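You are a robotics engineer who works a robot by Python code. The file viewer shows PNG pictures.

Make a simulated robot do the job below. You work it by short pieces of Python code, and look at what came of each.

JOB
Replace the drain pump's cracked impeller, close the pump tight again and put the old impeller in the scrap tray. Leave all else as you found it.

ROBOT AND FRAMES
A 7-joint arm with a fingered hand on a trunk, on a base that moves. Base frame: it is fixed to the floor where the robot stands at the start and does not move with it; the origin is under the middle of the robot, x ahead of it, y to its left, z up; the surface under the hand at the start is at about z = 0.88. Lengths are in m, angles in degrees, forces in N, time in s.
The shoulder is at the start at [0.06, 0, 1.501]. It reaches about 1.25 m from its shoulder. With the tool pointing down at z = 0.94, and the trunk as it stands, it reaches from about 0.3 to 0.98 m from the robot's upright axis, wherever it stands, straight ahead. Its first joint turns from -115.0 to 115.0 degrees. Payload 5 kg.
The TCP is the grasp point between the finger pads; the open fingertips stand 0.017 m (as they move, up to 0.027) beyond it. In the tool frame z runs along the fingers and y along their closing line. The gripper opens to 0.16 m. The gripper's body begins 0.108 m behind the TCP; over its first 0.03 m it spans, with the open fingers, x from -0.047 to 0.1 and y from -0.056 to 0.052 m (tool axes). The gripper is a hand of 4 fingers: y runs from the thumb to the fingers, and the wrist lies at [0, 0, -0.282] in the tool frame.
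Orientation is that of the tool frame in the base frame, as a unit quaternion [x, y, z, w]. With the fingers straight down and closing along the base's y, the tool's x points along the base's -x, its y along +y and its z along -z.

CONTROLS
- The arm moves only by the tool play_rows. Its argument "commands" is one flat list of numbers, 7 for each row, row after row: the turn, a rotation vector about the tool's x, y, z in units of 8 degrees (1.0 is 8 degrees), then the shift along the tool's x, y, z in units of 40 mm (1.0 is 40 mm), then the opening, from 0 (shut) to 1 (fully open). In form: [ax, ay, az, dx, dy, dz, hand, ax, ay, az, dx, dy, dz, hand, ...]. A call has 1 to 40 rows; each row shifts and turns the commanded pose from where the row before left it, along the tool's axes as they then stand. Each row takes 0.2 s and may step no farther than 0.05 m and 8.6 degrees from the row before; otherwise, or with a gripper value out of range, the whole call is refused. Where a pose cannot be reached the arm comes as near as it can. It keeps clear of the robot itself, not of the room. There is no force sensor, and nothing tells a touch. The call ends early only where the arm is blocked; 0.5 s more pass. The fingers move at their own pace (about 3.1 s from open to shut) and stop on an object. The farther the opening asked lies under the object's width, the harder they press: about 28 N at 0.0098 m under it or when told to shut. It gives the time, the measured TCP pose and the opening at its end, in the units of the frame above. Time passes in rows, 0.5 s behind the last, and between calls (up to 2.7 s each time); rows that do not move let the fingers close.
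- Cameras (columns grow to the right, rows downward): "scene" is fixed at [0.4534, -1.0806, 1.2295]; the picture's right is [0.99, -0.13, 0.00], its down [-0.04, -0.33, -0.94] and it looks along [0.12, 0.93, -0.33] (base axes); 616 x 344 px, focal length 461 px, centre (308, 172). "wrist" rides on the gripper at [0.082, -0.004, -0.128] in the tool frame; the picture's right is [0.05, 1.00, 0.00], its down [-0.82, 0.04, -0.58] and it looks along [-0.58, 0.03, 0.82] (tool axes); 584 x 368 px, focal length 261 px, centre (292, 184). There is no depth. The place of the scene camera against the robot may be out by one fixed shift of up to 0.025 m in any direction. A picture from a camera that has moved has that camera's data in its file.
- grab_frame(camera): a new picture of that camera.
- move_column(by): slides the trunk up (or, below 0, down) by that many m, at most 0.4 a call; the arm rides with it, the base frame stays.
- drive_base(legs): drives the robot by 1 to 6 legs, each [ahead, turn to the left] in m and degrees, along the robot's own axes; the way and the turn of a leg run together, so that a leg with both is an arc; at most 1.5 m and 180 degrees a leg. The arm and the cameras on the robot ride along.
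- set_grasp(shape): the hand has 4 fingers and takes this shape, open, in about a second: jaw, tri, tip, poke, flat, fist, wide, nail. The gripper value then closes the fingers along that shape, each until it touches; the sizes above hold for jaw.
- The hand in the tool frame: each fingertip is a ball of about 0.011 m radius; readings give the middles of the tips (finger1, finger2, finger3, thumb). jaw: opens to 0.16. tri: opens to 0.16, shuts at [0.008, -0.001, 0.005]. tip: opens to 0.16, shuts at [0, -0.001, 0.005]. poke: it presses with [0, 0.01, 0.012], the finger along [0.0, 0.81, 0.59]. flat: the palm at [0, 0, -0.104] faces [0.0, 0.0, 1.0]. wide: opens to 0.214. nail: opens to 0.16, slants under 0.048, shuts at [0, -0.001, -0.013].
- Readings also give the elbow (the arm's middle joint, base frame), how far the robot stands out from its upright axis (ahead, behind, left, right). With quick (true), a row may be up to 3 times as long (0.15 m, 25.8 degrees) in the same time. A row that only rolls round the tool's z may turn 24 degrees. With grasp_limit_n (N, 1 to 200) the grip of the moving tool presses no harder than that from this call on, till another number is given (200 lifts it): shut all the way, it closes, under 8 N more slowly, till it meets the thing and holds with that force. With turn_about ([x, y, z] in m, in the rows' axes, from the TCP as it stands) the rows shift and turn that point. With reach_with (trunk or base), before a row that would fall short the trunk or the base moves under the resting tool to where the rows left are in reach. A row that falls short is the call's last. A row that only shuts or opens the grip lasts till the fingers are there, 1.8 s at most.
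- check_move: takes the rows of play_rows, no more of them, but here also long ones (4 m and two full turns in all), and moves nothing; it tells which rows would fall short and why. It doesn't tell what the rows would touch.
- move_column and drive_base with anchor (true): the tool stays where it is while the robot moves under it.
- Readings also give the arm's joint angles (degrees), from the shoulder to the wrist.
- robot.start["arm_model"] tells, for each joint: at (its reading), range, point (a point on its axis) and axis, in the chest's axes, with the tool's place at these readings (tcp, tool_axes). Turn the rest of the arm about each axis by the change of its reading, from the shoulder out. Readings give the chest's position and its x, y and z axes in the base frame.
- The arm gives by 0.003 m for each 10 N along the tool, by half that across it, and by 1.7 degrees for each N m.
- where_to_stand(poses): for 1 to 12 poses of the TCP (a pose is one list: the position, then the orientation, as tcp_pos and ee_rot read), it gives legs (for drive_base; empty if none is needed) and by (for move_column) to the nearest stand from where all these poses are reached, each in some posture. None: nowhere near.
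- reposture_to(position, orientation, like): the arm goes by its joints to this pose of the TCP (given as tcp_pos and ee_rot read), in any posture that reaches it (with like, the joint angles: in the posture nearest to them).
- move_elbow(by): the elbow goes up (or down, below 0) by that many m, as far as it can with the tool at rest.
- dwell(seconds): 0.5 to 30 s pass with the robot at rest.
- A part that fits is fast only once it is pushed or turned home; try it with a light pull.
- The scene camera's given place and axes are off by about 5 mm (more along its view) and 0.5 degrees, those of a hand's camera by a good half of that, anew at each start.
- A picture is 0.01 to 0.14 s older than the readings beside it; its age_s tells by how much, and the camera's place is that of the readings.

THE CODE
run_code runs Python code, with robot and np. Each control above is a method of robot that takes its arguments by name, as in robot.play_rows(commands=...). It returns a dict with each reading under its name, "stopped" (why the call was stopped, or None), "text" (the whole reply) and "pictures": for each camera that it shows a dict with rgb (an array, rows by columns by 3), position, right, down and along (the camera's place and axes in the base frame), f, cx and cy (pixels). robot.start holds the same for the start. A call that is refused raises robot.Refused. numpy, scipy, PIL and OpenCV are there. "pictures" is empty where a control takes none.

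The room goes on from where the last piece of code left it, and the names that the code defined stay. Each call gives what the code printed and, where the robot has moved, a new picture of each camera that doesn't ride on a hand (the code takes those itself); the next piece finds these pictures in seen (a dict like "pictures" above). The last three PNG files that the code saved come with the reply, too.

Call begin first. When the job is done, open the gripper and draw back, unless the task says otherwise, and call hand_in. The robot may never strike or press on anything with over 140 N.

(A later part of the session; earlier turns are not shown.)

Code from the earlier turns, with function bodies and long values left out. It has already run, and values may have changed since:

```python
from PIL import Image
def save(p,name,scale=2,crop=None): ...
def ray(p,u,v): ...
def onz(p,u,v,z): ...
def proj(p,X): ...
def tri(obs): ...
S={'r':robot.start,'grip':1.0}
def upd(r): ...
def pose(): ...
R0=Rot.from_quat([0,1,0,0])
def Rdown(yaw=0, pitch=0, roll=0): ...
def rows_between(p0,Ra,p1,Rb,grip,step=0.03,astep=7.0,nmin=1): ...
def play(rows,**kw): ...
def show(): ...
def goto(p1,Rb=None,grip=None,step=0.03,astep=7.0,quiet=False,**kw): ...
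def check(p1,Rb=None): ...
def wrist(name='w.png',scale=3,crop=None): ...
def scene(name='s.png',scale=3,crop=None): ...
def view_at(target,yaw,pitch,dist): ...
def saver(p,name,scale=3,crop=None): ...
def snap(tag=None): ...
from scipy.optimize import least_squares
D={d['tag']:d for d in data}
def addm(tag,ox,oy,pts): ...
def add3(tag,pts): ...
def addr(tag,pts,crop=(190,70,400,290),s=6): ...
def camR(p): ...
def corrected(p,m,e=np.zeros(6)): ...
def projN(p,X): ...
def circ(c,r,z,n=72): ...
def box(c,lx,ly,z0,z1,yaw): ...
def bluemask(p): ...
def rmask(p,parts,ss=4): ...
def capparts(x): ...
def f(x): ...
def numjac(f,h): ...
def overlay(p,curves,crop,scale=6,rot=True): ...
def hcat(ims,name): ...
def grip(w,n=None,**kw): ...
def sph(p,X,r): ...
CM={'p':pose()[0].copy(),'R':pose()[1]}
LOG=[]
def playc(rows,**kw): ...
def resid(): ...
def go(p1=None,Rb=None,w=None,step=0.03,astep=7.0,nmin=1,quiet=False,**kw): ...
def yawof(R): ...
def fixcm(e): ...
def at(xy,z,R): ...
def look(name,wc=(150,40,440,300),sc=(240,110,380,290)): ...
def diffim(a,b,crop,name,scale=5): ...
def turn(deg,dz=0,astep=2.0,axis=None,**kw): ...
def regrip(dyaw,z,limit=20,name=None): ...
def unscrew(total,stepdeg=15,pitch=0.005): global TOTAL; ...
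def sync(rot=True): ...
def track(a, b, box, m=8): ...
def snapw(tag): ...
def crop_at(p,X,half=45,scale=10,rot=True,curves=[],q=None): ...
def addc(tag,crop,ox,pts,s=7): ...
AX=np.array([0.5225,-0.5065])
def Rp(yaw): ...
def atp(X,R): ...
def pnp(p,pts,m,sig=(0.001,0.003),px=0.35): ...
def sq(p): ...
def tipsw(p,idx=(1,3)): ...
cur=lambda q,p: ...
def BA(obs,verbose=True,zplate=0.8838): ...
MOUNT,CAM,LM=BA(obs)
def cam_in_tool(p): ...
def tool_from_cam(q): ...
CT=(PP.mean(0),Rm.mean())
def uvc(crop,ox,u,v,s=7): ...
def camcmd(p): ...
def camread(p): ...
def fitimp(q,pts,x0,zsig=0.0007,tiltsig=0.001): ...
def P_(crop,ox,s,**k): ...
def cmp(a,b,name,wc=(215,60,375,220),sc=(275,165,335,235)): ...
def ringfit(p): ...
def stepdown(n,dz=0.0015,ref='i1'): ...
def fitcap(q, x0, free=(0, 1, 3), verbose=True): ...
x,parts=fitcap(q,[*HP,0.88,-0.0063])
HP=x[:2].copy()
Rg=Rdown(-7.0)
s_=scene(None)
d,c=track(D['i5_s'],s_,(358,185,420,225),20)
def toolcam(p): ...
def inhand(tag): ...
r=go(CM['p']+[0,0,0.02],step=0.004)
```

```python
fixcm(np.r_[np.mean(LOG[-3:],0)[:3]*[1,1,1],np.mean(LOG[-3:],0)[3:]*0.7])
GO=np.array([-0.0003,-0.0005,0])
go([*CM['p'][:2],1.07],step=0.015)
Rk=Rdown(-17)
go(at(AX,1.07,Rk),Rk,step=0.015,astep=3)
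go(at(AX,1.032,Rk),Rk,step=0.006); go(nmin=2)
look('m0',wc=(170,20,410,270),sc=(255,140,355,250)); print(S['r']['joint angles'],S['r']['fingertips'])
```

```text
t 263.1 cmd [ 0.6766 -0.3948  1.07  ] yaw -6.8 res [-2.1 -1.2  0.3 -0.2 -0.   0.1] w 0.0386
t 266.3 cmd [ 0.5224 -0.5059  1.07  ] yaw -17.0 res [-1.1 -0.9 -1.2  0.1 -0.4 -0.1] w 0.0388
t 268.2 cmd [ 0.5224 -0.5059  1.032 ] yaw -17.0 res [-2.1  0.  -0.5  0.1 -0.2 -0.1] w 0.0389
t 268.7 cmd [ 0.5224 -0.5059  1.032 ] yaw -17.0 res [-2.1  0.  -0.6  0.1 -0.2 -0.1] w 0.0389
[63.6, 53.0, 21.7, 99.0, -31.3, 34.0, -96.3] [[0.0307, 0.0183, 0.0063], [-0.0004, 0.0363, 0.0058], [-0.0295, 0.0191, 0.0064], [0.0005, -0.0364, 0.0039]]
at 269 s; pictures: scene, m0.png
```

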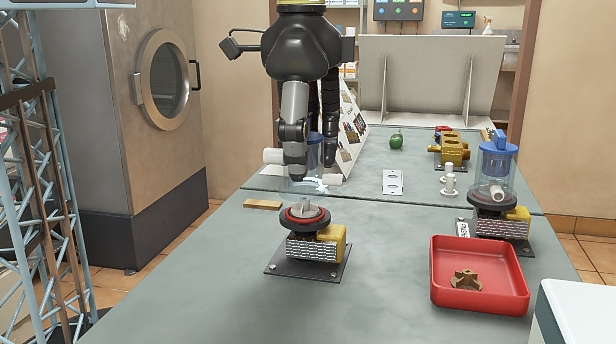

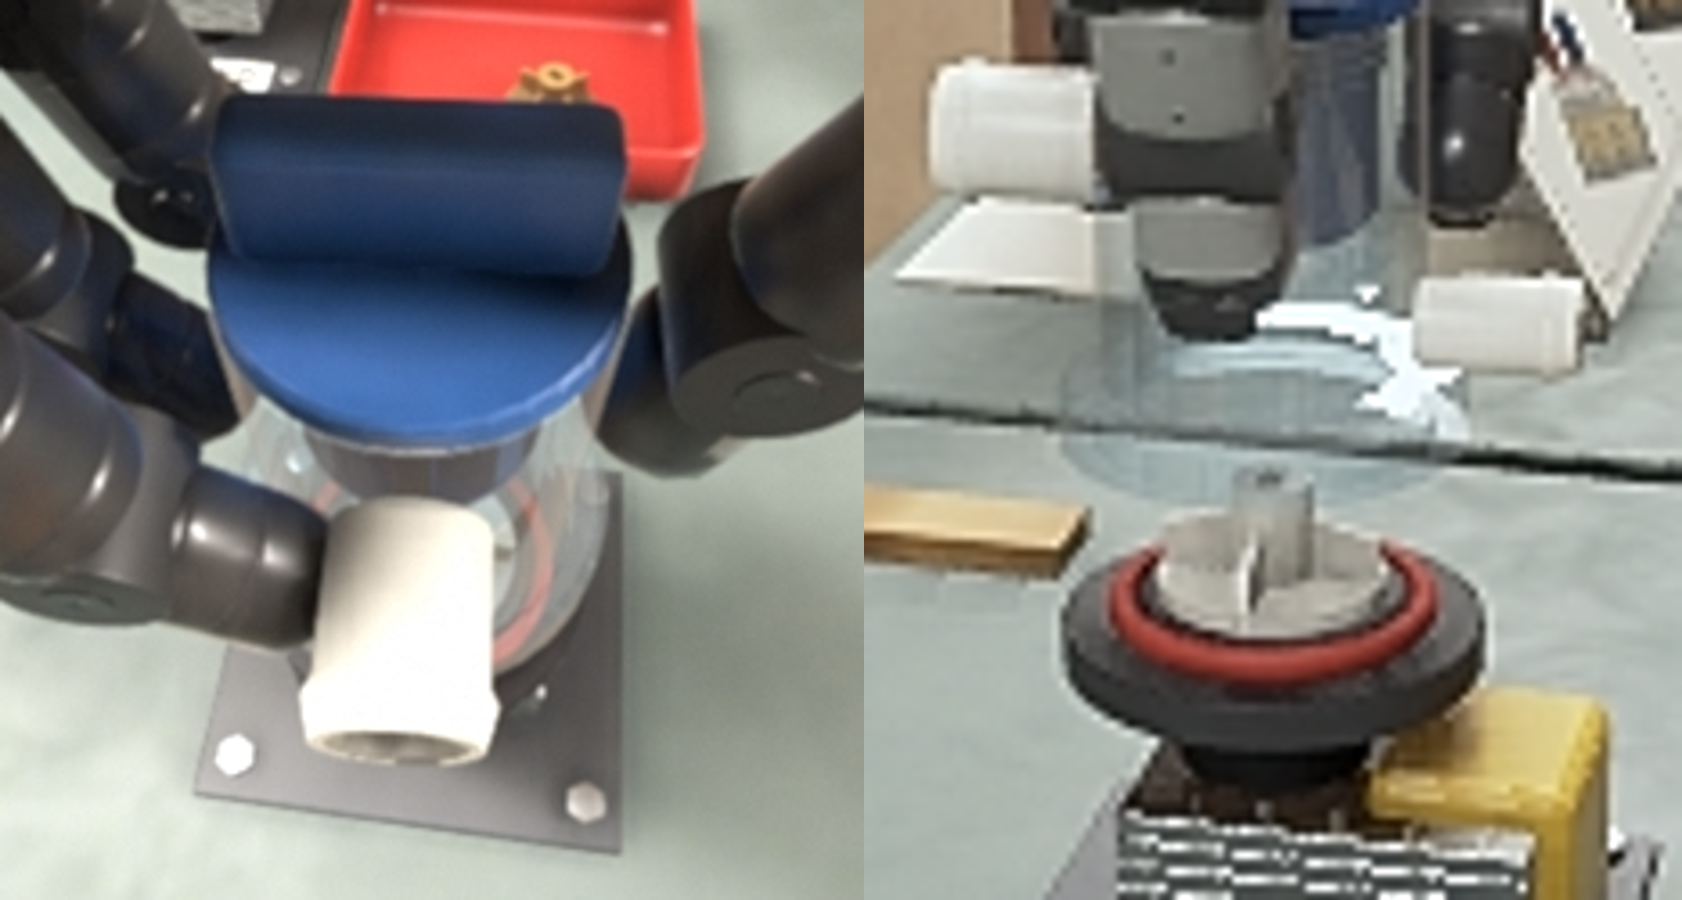

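```python
def truetcp(tag,crop,s,**pts):
    p=D[tag]; q0=camread(p)
    def f(e):
        q=corrected(q0,np.zeros(6),e); return np.r_[np.ravel([(proj(q,LM[k])-np.array(uvc(crop,0,*uv,s)))/0.3 for k,uv in pts.items()]),e[:3]/0.001,e[3:]/0.0012]
    s_=least_squares(f,np.zeros(6),x_scale=0.001); P,R=tool_from_cam(corrected(q0,np.zeros(6),s_.x))
    print('true',P,'minus cmd',(P-p['cm']['p'])*1000,np.round(s_.fun[:-6]*0.3,1)); return P,R
P,R=truetcp('m0',(170,20,410,270),3.6,B=(234,753),A=(586,801),cB=(195,793),cA=(621,852))
print('housing axis',P+R.apply([-0.0003,-0.0005,0.05]))
```

```text
true [ 0.5204 -0.5058  1.031 ] minus cmd [-1.9199  0.1427 -0.9557] [-0.4 -0.3 -0.1 -0.   0.4  0.1  0.2  0.2]
housing axis [ 0.5207 -0.5063  0.981 ]
at 269 s; pictures: none, as the robot has not moved
```

```python
fixcm(np.array([-1.8,0.1,-0.8,0,-0.15,0]))
go(at(AX,1.022,Rk),Rk,step=0.003); go(nmin=2)
look('m1',wc=(170,20,410,270),sc=(255,140,355,250))
go(at(AX,1.009,Rk),Rk,step=0.002); go(nmin=2)
look('m2',wc=(170,20,410,270),sc=(255,140,355,250))
print(track(D['m0'],D['m2'],(240,130,345,245)))
```

```text
t 269.8 cmd [ 0.5224 -0.5059  1.022 ] yaw -17.0 res [-0.1  0.2  1.2  0.1 -0.2 -0.1] w 0.0389
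t 270.3 cmd [ 0.5224 -0.5059  1.022 ] yaw -17.0 res [-0.1  0.2  1.5  0.1 -0.2 -0.1] w 0.0389
t 272.0 cmd [ 0.5224 -0.5059  1.009 ] yaw -17.0 res [ 1.5  0.3  0.8  0.1 -0.2 -0.1] w 0.0389
t 272.5 cmd [ 0.5224 -0.5059  1.009 ] yaw -17.0 res [ 1.5  0.4  0.9 -0.  -0.2 -0.1] w 0.0389
(array([ 0.   , -0.125]), 0.98)
at 273 s; pictures: scene, m1.png, m2.png
```

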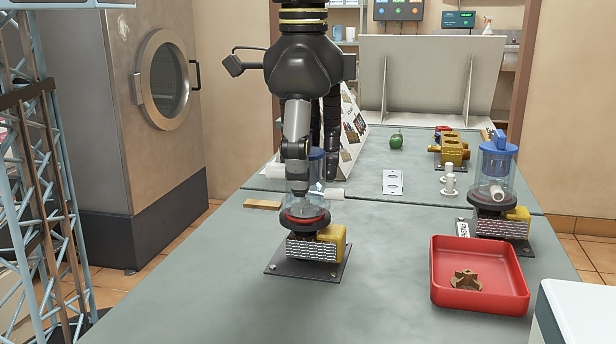

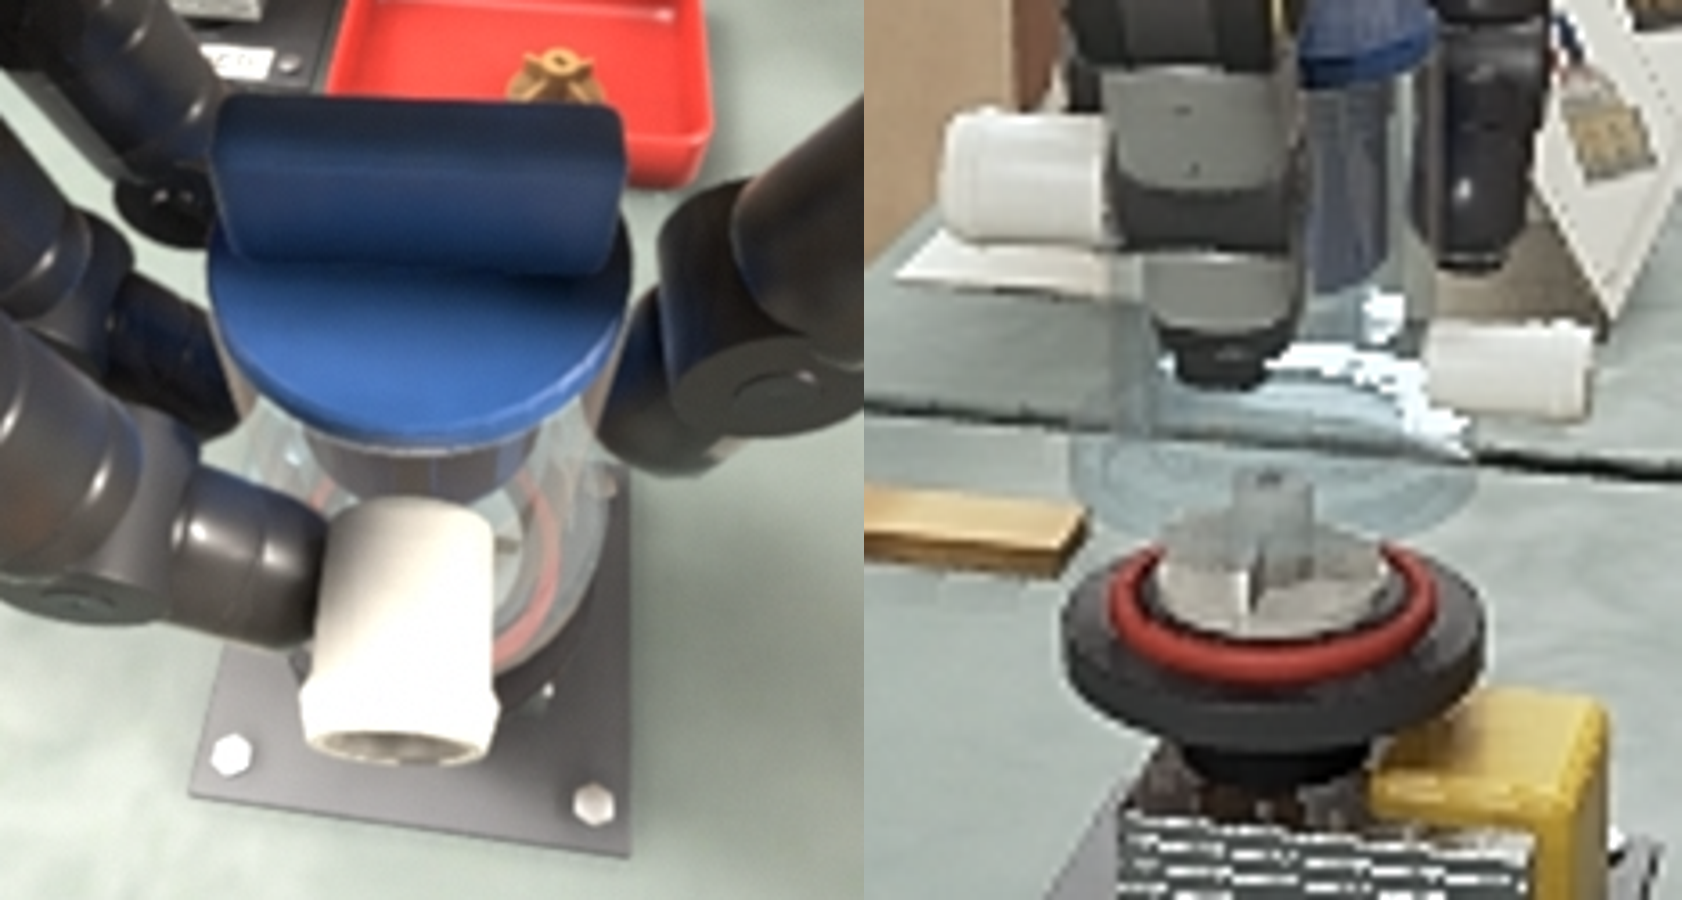

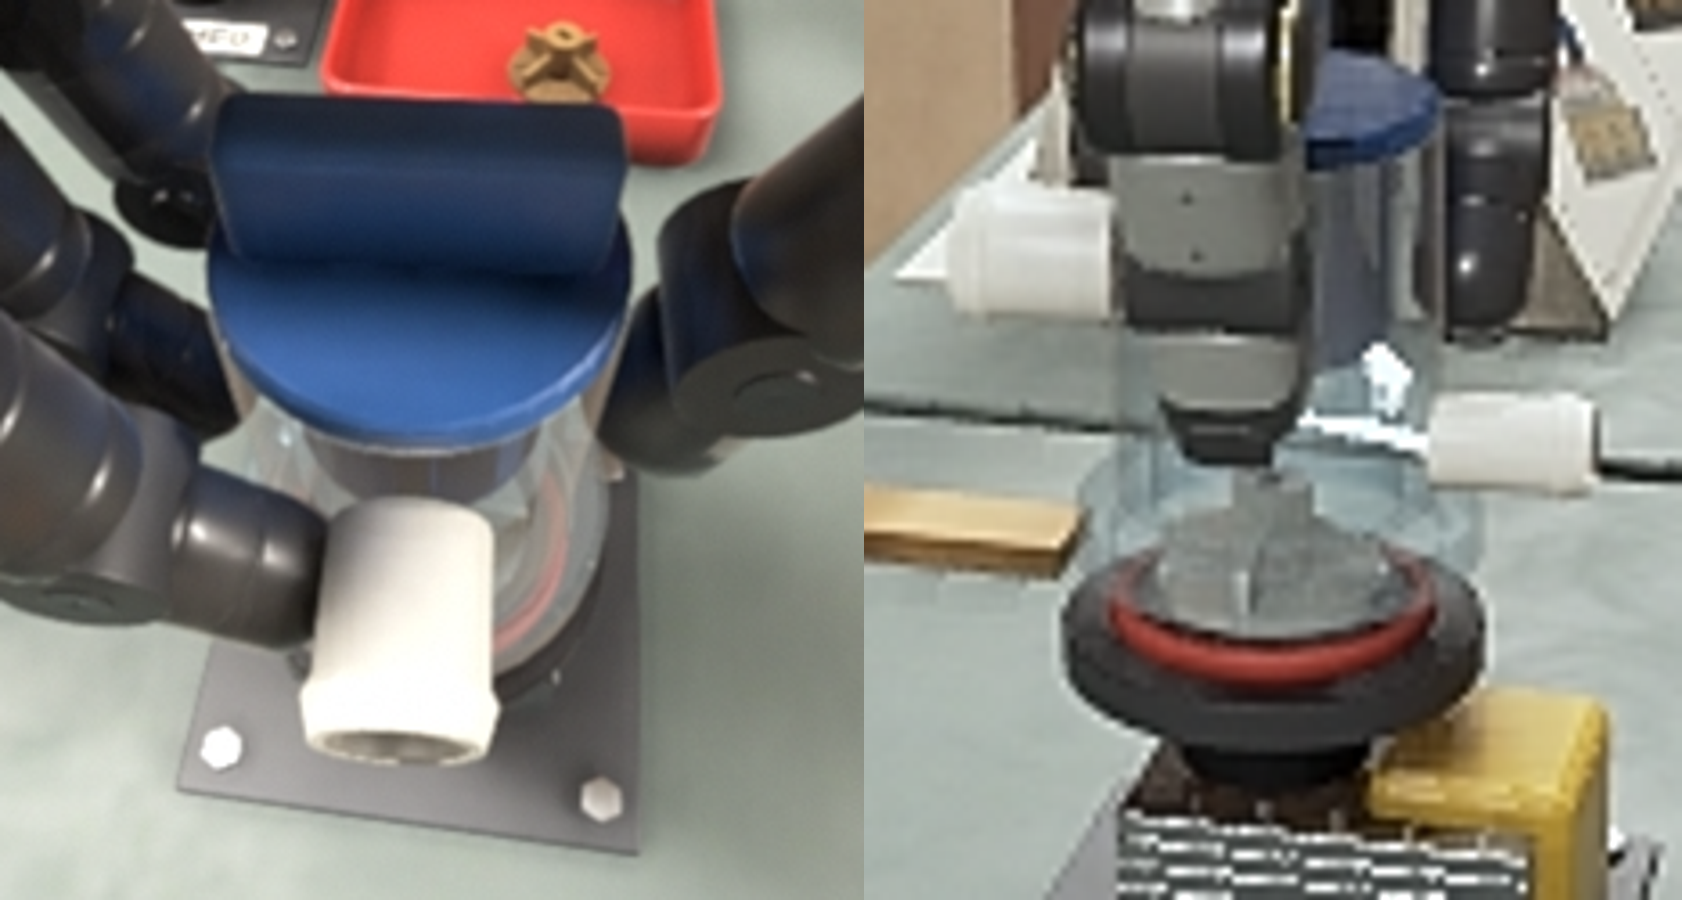

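```python
go(CM['p']+[-0.0008,0,0],nmin=2)
prev=scene(None)
for i in range(9):
    go(CM['p']-[0,0,0.0015],nmin=2,quiet=True)
    s_=scene(None); w_=wrist(None)
    d,c=track(prev,s_,(280,105,312,165),4); prev=s_
    dw,cw=track(D['m2'],w_,(240,140,345,235),6)
    print('cmd z %.4f'%CM['p'][2],'res',np.round(resid(),1),'hand px',d,c,'in-hand',dw,cw,S['r']['width'])
    if d[1]<0.4 or np.abs(dw).max()>2: break
look('m3',wc=(170,20,410,270),sc=(255,140,355,250))
hcat([Image.fromarray(D[t]['rgb']).crop((255,140,355,250)).resize((800,880),Image.BICUBIC) for t in ('h7_s','m3_s')],'m3c.png')
```

```text
t 273.0 cmd [ 0.5216 -0.5059  1.009 ] yaw -17.0 res [ 0.5 -1.4  0.4  0.1 -0.2 -0.1] w 0.0389
cmd z 1.0075 res [-0.8  0.1  2.3  0.1 -0.2 -0.1] hand px [-0.75  1.  ] 0.98 in-hand [0. 0.] 1.0 0.0389
cmd z 1.0060 res [ 0.1  0.1 -0.1  0.1 -0.2 -0.1] hand px [0.375 2.   ] 0.98 in-hand [0. 0.] 1.0 0.0389
cmd z 1.0045 res [ 0.7 -0.1 -1.8  0.1 -0.2 -0.1] hand px [0.125 1.5  ] 0.98 in-hand [0. 0.] 1.0 0.0389
cmd z 1.0030 res [ 0.5  0.3  0.4 -0.1 -0.3 -0.1] hand px [0.125 0.5  ] 0.98 in-hand [0.25 0.  ] 0.99 0.0389
cmd z 1.0015 res [ 0.7 -0.9 -0.7 -0.  -0.2 -0.1] hand px [0.125 1.625] 0.97 in-hand [-0.625  0.5  ] 0.99 0.0392
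cmd z 1.0000 res [ 0.6 -1.   0.6 -0.1 -0.3 -0.1] hand px [0. 0.] 1.0 in-hand [-0.5  0.5] 0.99 0.039
at 277 s; pictures: scene, m3.png, m3c.png
```

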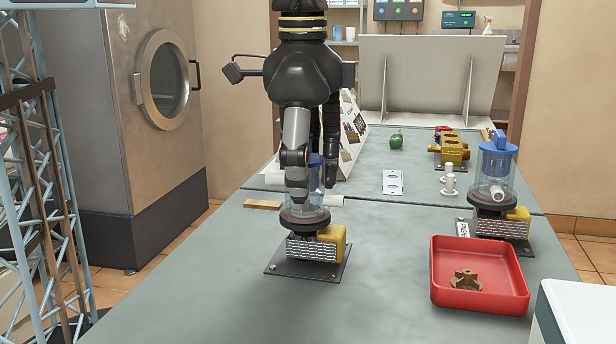

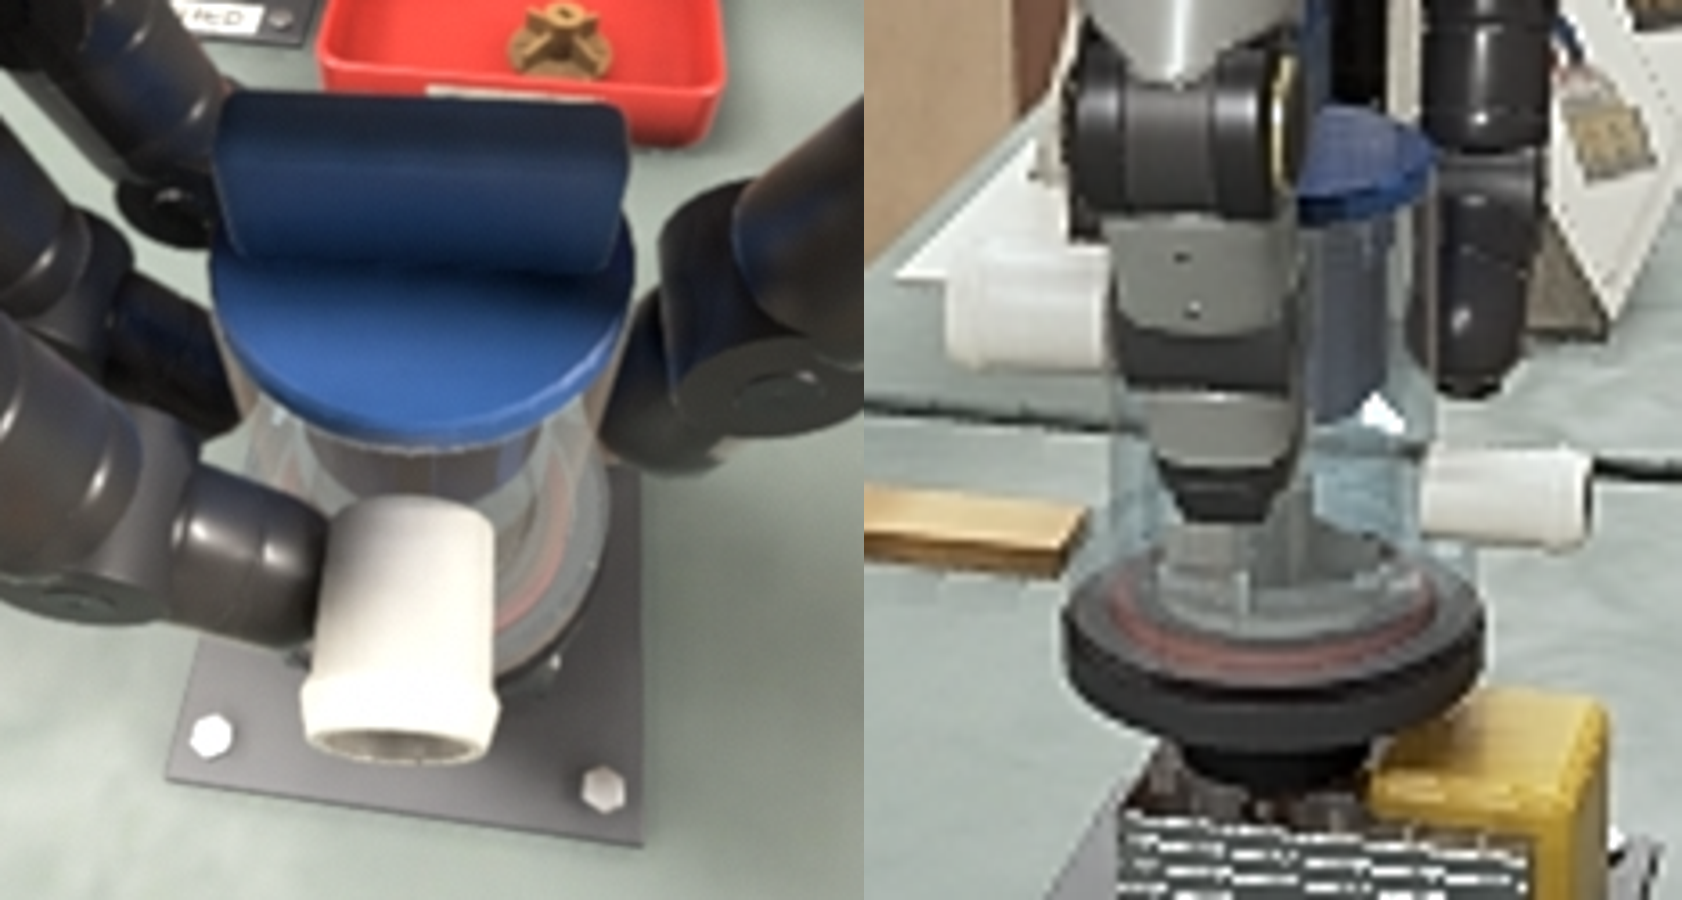

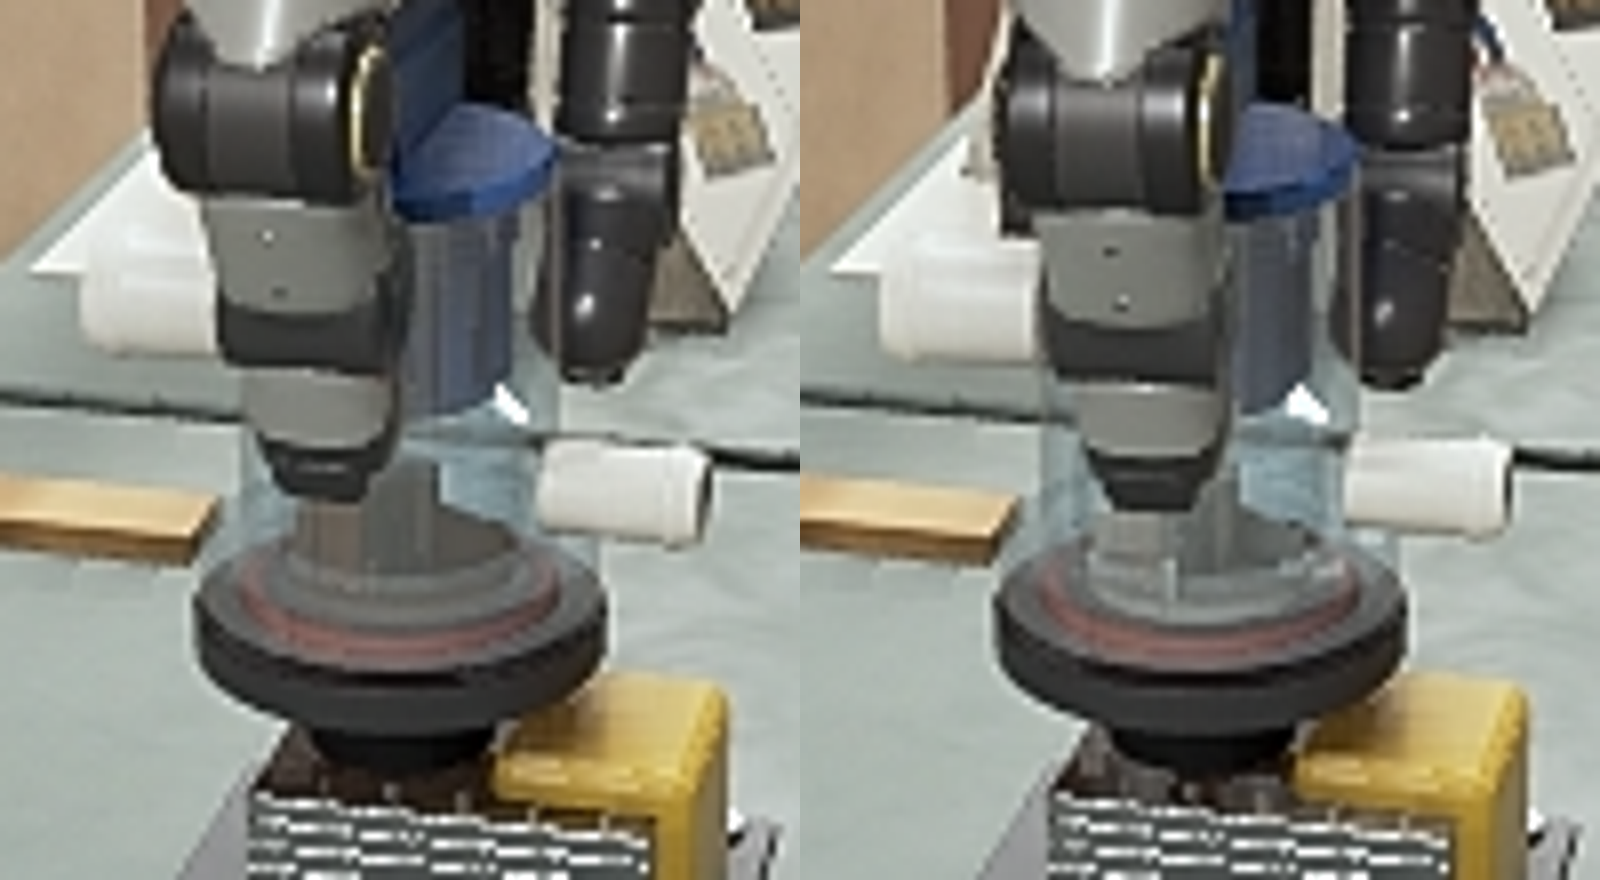

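```python
fixcm(np.array([0.6,-0.3,0,0,0,0]))
go(CM['p']-[0,0,0.001],nmin=1)
for i in range(6):
    turn(-15,dz=-0.005*15/360,astep=3)
    if resid()[5]>1.0: break
look('m4',wc=(170,20,410,270),sc=(255,140,355,250))
hcat([Image.fromarray(D[t]['rgb']).crop((255,130,355,250)).resize((750,900),Image.BICUBIC) for t in ('h5_s','m4_s')],'m4c.png')
```

```text
t 277.5 cmd [ 0.5222 -0.5062  0.999 ] yaw -17.0 res [ 0.1 -0.7  1.5 -0.1 -0.3 -0.1] w 0.0392
t 278.9 cmd [ 0.5222 -0.5062  0.9988] yaw -32.0 res [-0.1 -0.7  1.5  0.2 -0.2 -0.3] w 0.0392 [[0.0301, 0.0179, 0.0051], [-0.0003, 0.0358, 0.0067], [-0.0295, 0.0191, 0.0064], [0.0005, -0.0364, 0.0039]]
t 280.4 cmd [ 0.5223 -0.5061  0.9986] yaw -47.0 res [-1.2 -0.1  1.2  0.  -0.3 -0.2] w 0.0392 [[0.0301, 0.0179, 0.0051], [-0.0003, 0.0358, 0.0067], [-0.0295, 0.0191, 0.0064], [0.0005, -0.0364, 0.0039]]
t 281.8 cmd [ 0.5224 -0.5061  0.9984] yaw -62.0 res [-1.2  0.1  1.2 -0.1 -0.1 -0.3] w 0.0392 [[0.0296, 0.0184, 0.0062], [-0.0003, 0.0358, 0.0067], [-0.0295, 0.0191, 0.0064], [0.0005, -0.0364, 0.0039]]
t 283.1 cmd [ 0.5226 -0.5061  0.9982] yaw -77.0 res [-1.4  0.1  1.1 -0.4 -0.1 -0.1] w 0.0392 [[0.0296, 0.0184, 0.0062], [-0.0003, 0.0358, 0.0067], [-0.0295, 0.0191, 0.0064], [0.0005, -0.0364, 0.0039]]
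t 284.4 cmd [ 0.5227 -0.5061  0.998 ] yaw -92.0 res [ 0.   0.9  0.9 -0.2 -0.2 -0.1] w 0.0389 [[0.0296, 0.0184, 0.0062], [-0.0003, 0.0358, 0.0067], [-0.0295, 0.0191, 0.0064], [0.0005, -0.0364, 0.0039]]
t 285.6 cmd [ 0.5228 -0.5062  0.9977] yaw -107.0 res [ 0.   1.   1.  -0.1 -0.2  0. ] w 0.0388 [[0.0296, 0.0184, 0.0062], [-0.0003, 0.0358, 0.0067], [-0.0295, 0.0191, 0.0064], [0.0005, -0.0364, 0.0039]]
at 286 s; pictures: scene, m4.png, m4c.png
```

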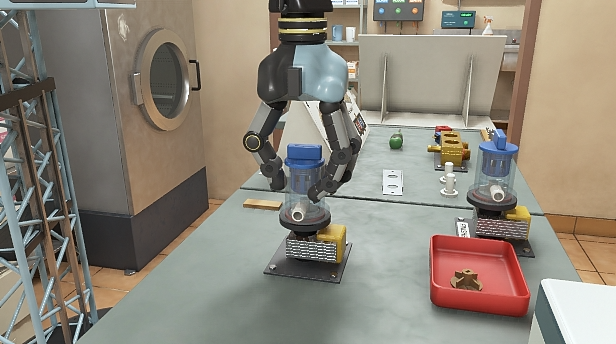

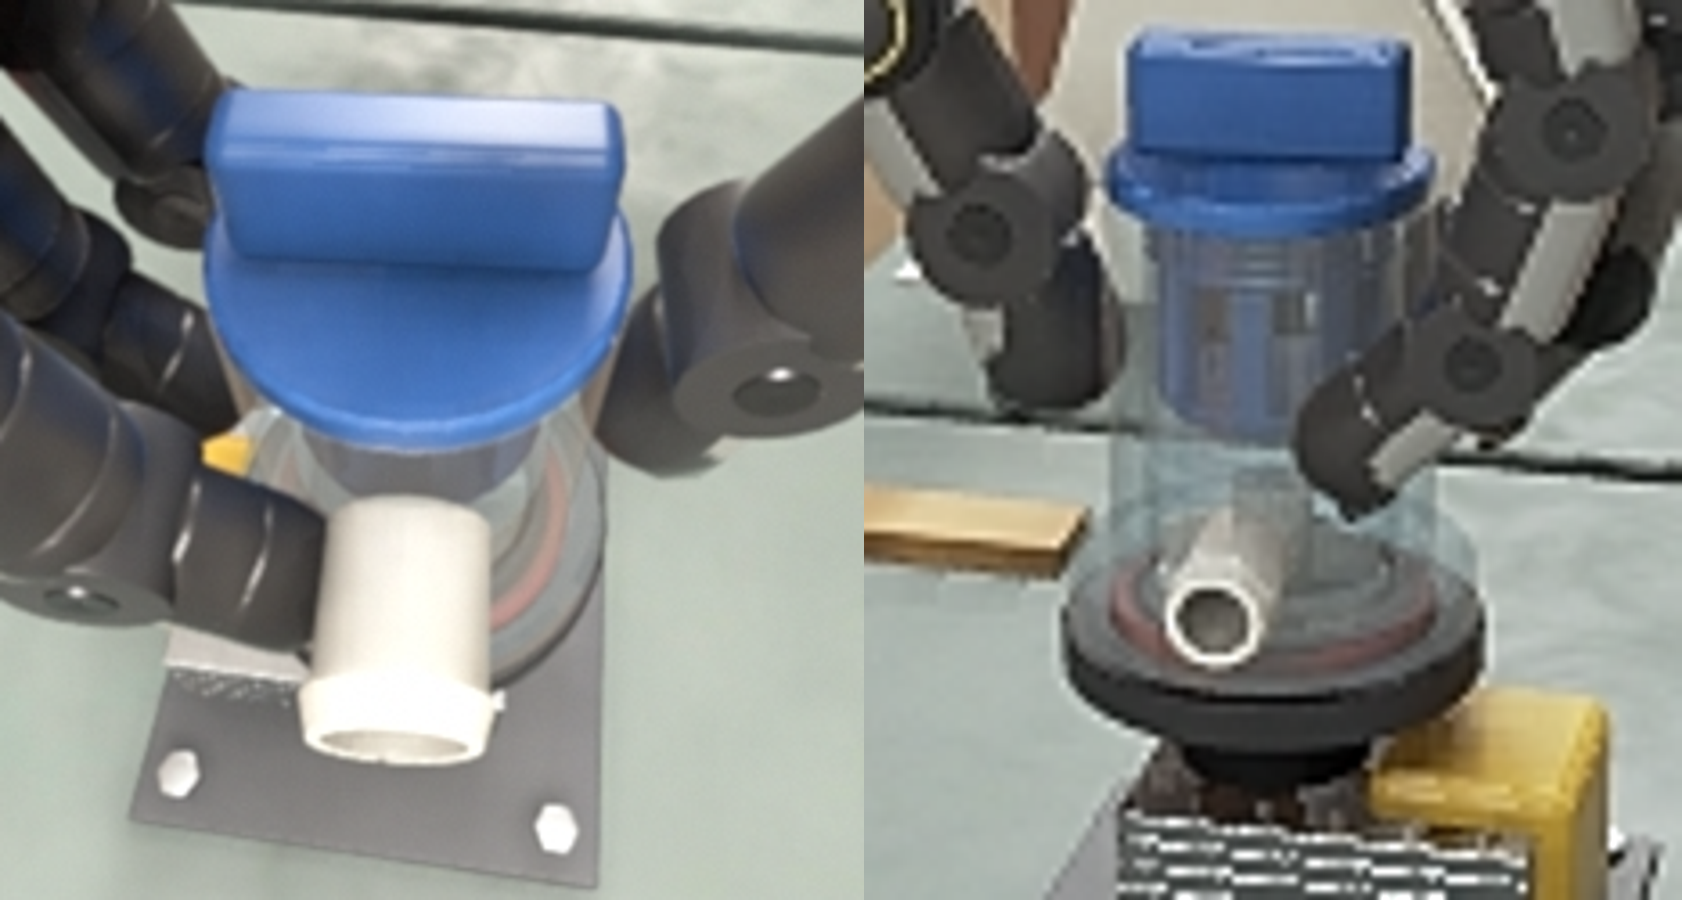

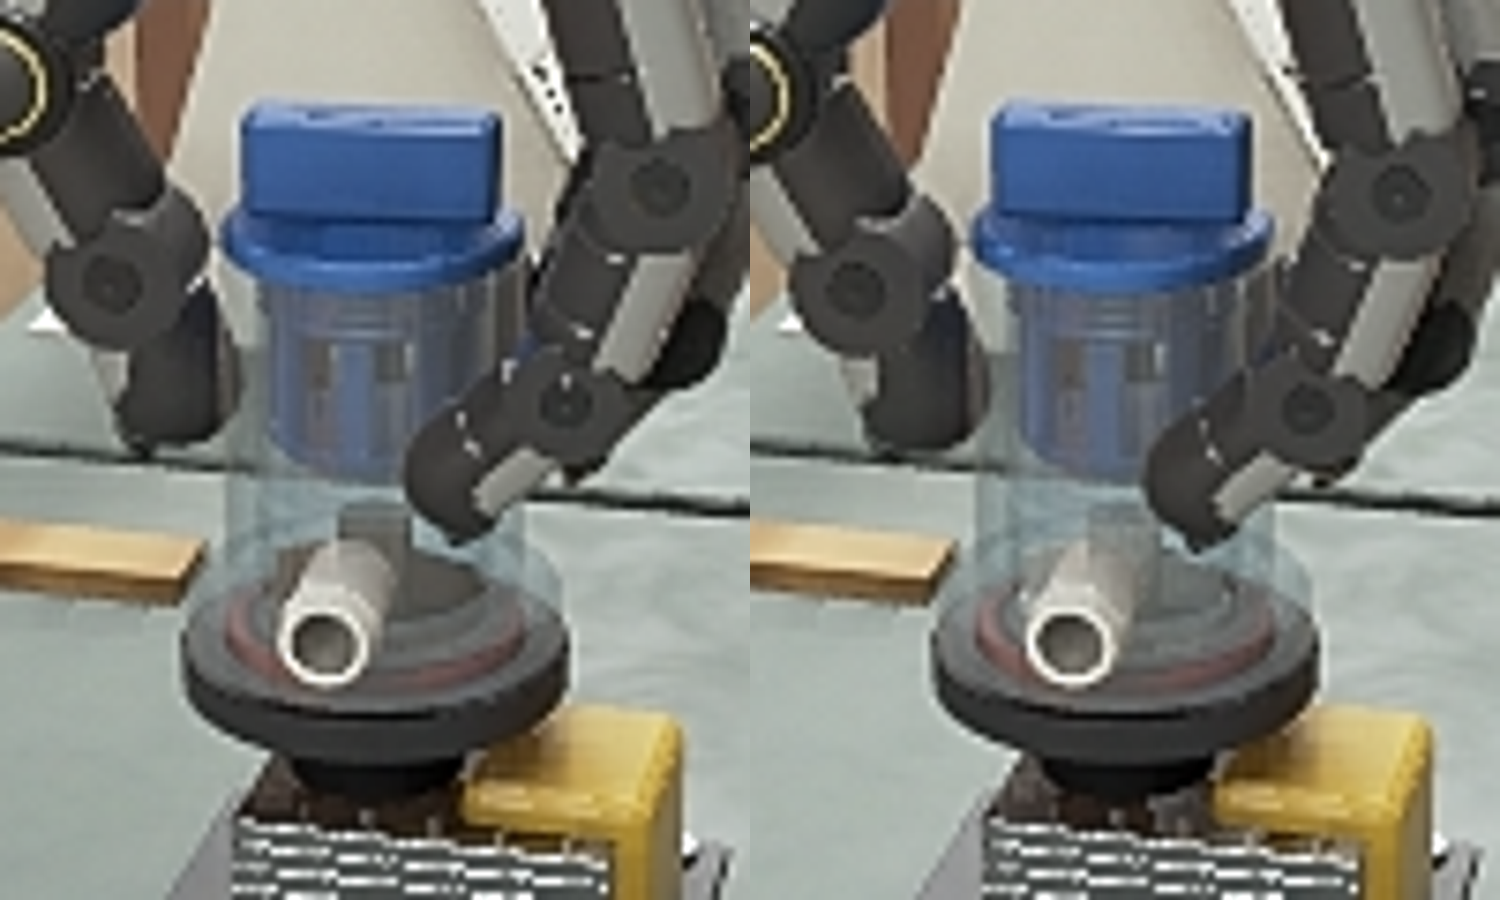

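```python
def spout_u(p):
    # column of the white spout's mouth in the wrist picture (tells slip in the hand)
    a=p['rgb'][66:76,250:335].astype(float); m=(a.min(2)>150)&(a[...,0]>=a[...,2])
    w=m.mean(0)>0.6; idx=np.where(w)[0]; return (250+idx.min(),250+idx.max()) if len(idx) else None
def tw(d):
    turn(d,dz=0.005*d/360,astep=2.5); w_=wrist(None)
    print('    slip',track(D['m4'],w_,(270,56,335,90),8)); return resid()[5]
for i in range(4): 
    if tw(-15)>0.6: break
for i in range(8):
    e=tw(-4)
    if e>0.9: break
look('m5',wc=(170,20,410,270),sc=(255,140,355,250));
```

```text
t 287.2 cmd [ 0.5228 -0.5062  0.9975] yaw -122.0 res [-0.1  1.1  1.   0.  -0.3 -0.1] w 0.0386 [[0.0296, 0.0184, 0.0062], [-0.0003, 0.0358, 0.0067], [-0.0295, 0.0191, 0.0064], [0.0005, -0.0364, 0.0039]]
    slip (array([ 0.125, -0.125]), 0.9)
t 288.6 cmd [ 0.5229 -0.5063  0.9973] yaw -137.0 res [-1.8  0.3  1.1 -0.1 -0.1 -0.3] w 0.0386 [[0.0296, 0.0184, 0.0062], [-0.0003, 0.0358, 0.0067], [-0.0295, 0.0191, 0.0064], [0.0005, -0.0364, 0.0039]]
    slip (array([-0.625,  0.   ]), 0.79)
t 290.1 cmd [ 0.5229 -0.5064  0.9971] yaw -152.0 res [-1.9  0.6  1.1 -0.3 -0.3  0.1] w 0.0382 [[0.0296, 0.0184, 0.0062], [-0.0003, 0.0358, 0.0067], [-0.0295, 0.0191, 0.0064], [0.0005, -0.0364, 0.0039]]
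    slip (array([-0.25 , -0.125]), 0.66)
t 291.5 cmd [ 0.5229 -0.5066  0.9969] yaw -167.0 res [-1.7  0.6  1.  -0.1 -0.2 -0. ] w 0.0382 [[0.0296, 0.0184, 0.0062], [-0.0003, 0.0358, 0.0067], [-0.0295, 0.0191, 0.0064], [0.0005, -0.0364, 0.0039]]
    slip (array([-1.  ,  0.25]), 0.64)
t 292.2 cmd [ 0.5229 -0.5066  0.9969] yaw -171.0 res [-1.7  0.6  1.   0.  -0.5 -0.1] w 0.0382 [[0.0296, 0.0184, 0.0062], [-0.0003, 0.0358, 0.0067], [-0.0295, 0.0191, 0.0064], [0.0005, -0.0364, 0.0039]]
    slip (array([-2.25,  2.5 ]), 0.61)
t 292.9 cmd [ 0.5229 -0.5066  0.9968] yaw -175.0 res [-1.6  0.6  1.1 -0.2 -0.1  0.2] w 0.0382 [[0.0296, 0.0184, 0.0062], [-0.0003, 0.0358, 0.0067], [-0.0295, 0.0191, 0.0064], [0.0005, -0.0364, 0.0039]]
    slip (array([-3.625,  3.125]), 0.61)
t 293.6 cmd [ 0.5229 -0.5066  0.9967] yaw -179.0 res [-1.6  0.6  1.2  0.  -0.2  0. ] w 0.0382 [[0.0296, 0.0184, 0.0062], [-0.0003, 0.0358, 0.0067], [-0.0295, 0.0191, 0.0064], [0.0005, -0.0364, 0.0039]]
    slip (array([-5.75,  4.75]), 0.64)
t 294.2 cmd [ 0.5229 -0.5067  0.9967] yaw -183.0 res [ 0.3 -0.8  0.6 -0.4 -0.3  0.1] w 0.0382 [[0.0296, 0.0184, 0.0062], [-0.0003, 0.0358, 0.0067], [-0.0295, 0.0191, 0.0064], [0.0005, -0.0364, 0.0039]]
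    slip (array([-8.   ,  5.875]), 0.61)
t 294.8 cmd [ 0.5229 -0.5067  0.9966] yaw -187.0 res [ 0.4 -0.7  0.8 -0.1  0.   0. ] w 0.0382 [[0.0296, 0.0184, 0.0062], [-0.0003, 0.0358, 0.0067], [-0.0295, 0.0191, 0.0064], [0.0005, -0.0364, 0.0039]]
    slip (array([-8.  ,  6.25]), 0.56)
t 295.5 cmd [ 0.5229 -0.5067  0.9966] yaw -191.0 res [ 0.4 -0.8  0.7 -0.4 -0.1 -0.1] w 0.0381 [[0.0296, 0.0184, 0.0062], [-0.0003, 0.0358, 0.0067], [-0.0295, 0.0191, 0.0064], [0.0005, -0.0364, 0.0039]]
    slip (array([-6.625,  6.75 ]), 0.53)
t 296.1 cmd [ 0.5228 -0.5068  0.9965] yaw -195.0 res [ 0.5 -0.7  0.6 -0.  -0.2  0.1] w 0.0382 [[0.0296, 0.0184, 0.0062], [-0.0003, 0.0358, 0.0067], [-0.0295, 0.0191, 0.0064], [0.0005, -0.0364, 0.0039]]
    slip (array([0.875, 7.375]), 0.6)
t 296.7 cmd [ 0.5228 -0.5068  0.9965] yaw -199.0 res [ 0.5 -0.8  0.7  0.1 -0.2  0.1] w 0.0382 [[0.0296, 0.0184, 0.0062], [-0.0003, 0.0358, 0.0067], [-0.0295, 0.0191, 0.0064], [0.0005, -0.0364, 0.0039]]
    slip (array([0.125, 7.25 ]), 0.68)
at 297 s; pictures: scene, m5.png
```

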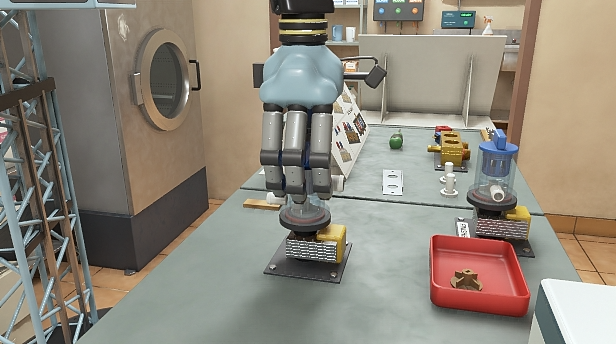

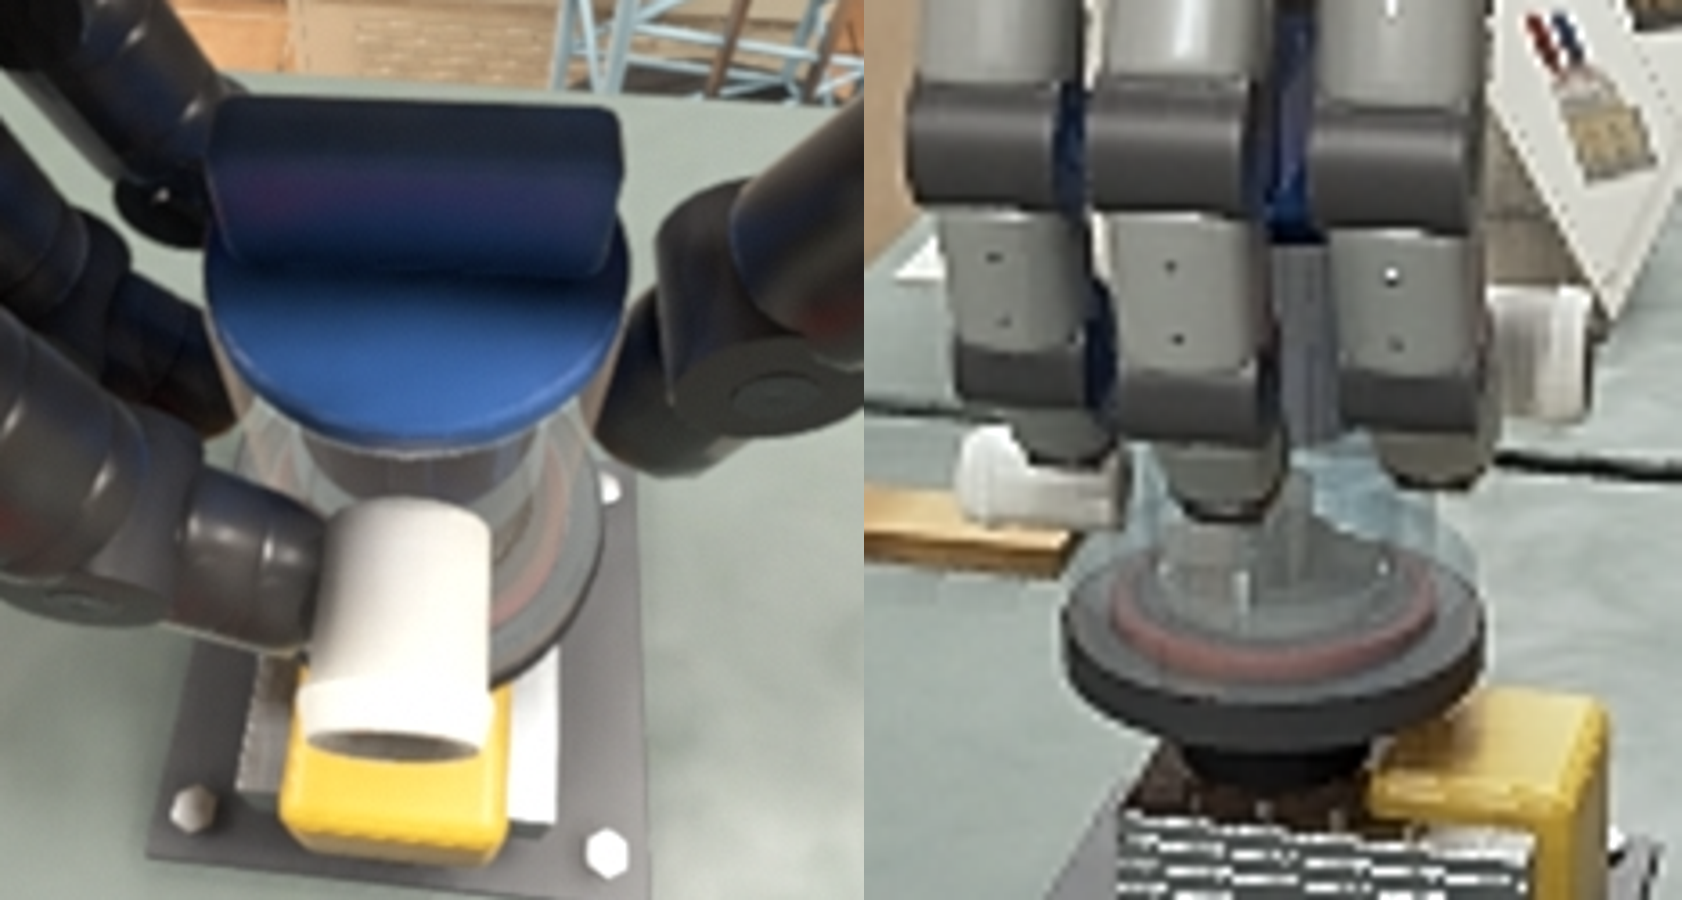

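```python
def tw2(d):
    turn(d,dz=0.005*d/360,astep=1.0); w_=wrist(None); s_=scene(None)
    a=track(D['m5'],w_,(276,58,324,110),8); b=track(D['m5_s'],s_,(264,189,284,208),5)
    print('    in hand',a,' spout in scene',b); return resid()[5],a[0][0]
for i in range(8):
    e,sl=tw2(-2)
    if e>1.2 or abs(sl)>3: break
look('m6',wc=(170,20,410,270),sc=(255,140,355,250));
```

```text
t 297.2 cmd [ 0.5228 -0.5068  0.9964] yaw -201.0 res [ 0.6 -0.8  0.8 -0.2 -0.2  0.2] w 0.0382 [[0.0296, 0.0184, 0.0062], [-0.0003, 0.0358, 0.0067], [-0.0295, 0.0191, 0.0064], [0.0005, -0.0364, 0.0039]]
    in hand (array([0.5, 0. ]), 1.0)  spout in scene (array([ 0.   , -0.125]), 0.98)
t 297.9 cmd [ 0.5228 -0.5068  0.9964] yaw -203.0 res [ 0.6 -0.8  0.7 -0.  -0.2 -0.2] w 0.0382 [[0.0296, 0.0184, 0.0062], [-0.0003, 0.0358, 0.0067], [-0.0295, 0.0191, 0.0064], [0.0005, -0.0364, 0.0039]]
    in hand (array([0.875, 0.125]), 0.98)  spout in scene (array([ 0.   , -0.375]), 0.93)
t 298.6 cmd [ 0.5228 -0.5068  0.9964] yaw -205.0 res [ 0.6 -0.8  0.7 -0.3 -0.2  0. ] w 0.0386 [[0.0296, 0.0184, 0.0062], [-0.0003, 0.0358, 0.0067], [-0.0295, 0.0191, 0.0064], [0.0005, -0.0364, 0.0039]]
    in hand (array([1.375, 0.   ]), 0.97)  spout in scene (array([ 0.   , -0.375]), 0.89)
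t 299.3 cmd [ 0.5228 -0.5068  0.9964] yaw -207.0 res [ 0.6 -0.9  0.6 -0.2 -0.2 -0.3] w 0.0386 [[0.0296, 0.0184, 0.0062], [-0.0003, 0.0358, 0.0067], [-0.0295, 0.0191, 0.0064], [0.0005, -0.0364, 0.0039]]
    in hand (array([1.5  , 0.125]), 0.96)  spout in scene (array([ 0.125, -0.5  ]), 0.84)
t 300.1 cmd [ 0.5228 -0.5068  0.9963] yaw -209.0 res [ 0.6 -0.8  0.7 -0.1 -0.1 -0.1] w 0.0386 [[0.0296, 0.0184, 0.0062], [-0.0003, 0.0358, 0.0067], [-0.0295, 0.0191, 0.0064], [0.0005, -0.0364, 0.0039]]
    in hand (array([2.25, 0.25]), 0.93)  spout in scene (array([ 0.25 , -0.375]), 0.8)
t 300.7 cmd [ 0.5228 -0.5068  0.9963] yaw -211.0 res [ 0.6 -0.9  0.7 -0.1 -0.1 -0.2] w 0.0386 [[0.0296, 0.0184, 0.0062], [-0.0003, 0.0358, 0.0067], [-0.0295, 0.0191, 0.0064], [0.0005, -0.0364, 0.0039]]
    in hand (array([2.125, 0.125]), 0.93)  spout in scene (array([ 0.375, -0.25 ]), 0.76)
t 301.2 cmd [ 0.5228 -0.5068  0.9963] yaw -213.0 res [ 0.6 -0.9  0.7 -0.3 -0.2  0.1] w 0.0386 [[0.0296, 0.0184, 0.0062], [-0.0003, 0.0358, 0.0067], [-0.0295, 0.0191, 0.0064], [0.0005, -0.0364, 0.0039]]
    in hand (array([2.75 , 0.125]), 0.91)  spout in scene (array([ 0.5 , -0.25]), 0.75)
t 301.8 cmd [ 0.5227 -0.5069  0.9962] yaw -215.0 res [ 0.7 -0.9  0.7 -0.3 -0.  -0. ] w 0.0386 [[0.0296, 0.0184, 0.0062], [-0.0003, 0.0358, 0.0067], [-0.0295, 0.0191, 0.0064], [0.0005, -0.0364, 0.0039]]
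    in hand (array([2.875, 0.125]), 0.89)  spout in scene (array([ 0.5  , -0.125]), 0.76)
at 302 s; pictures: scene, m6.png
```

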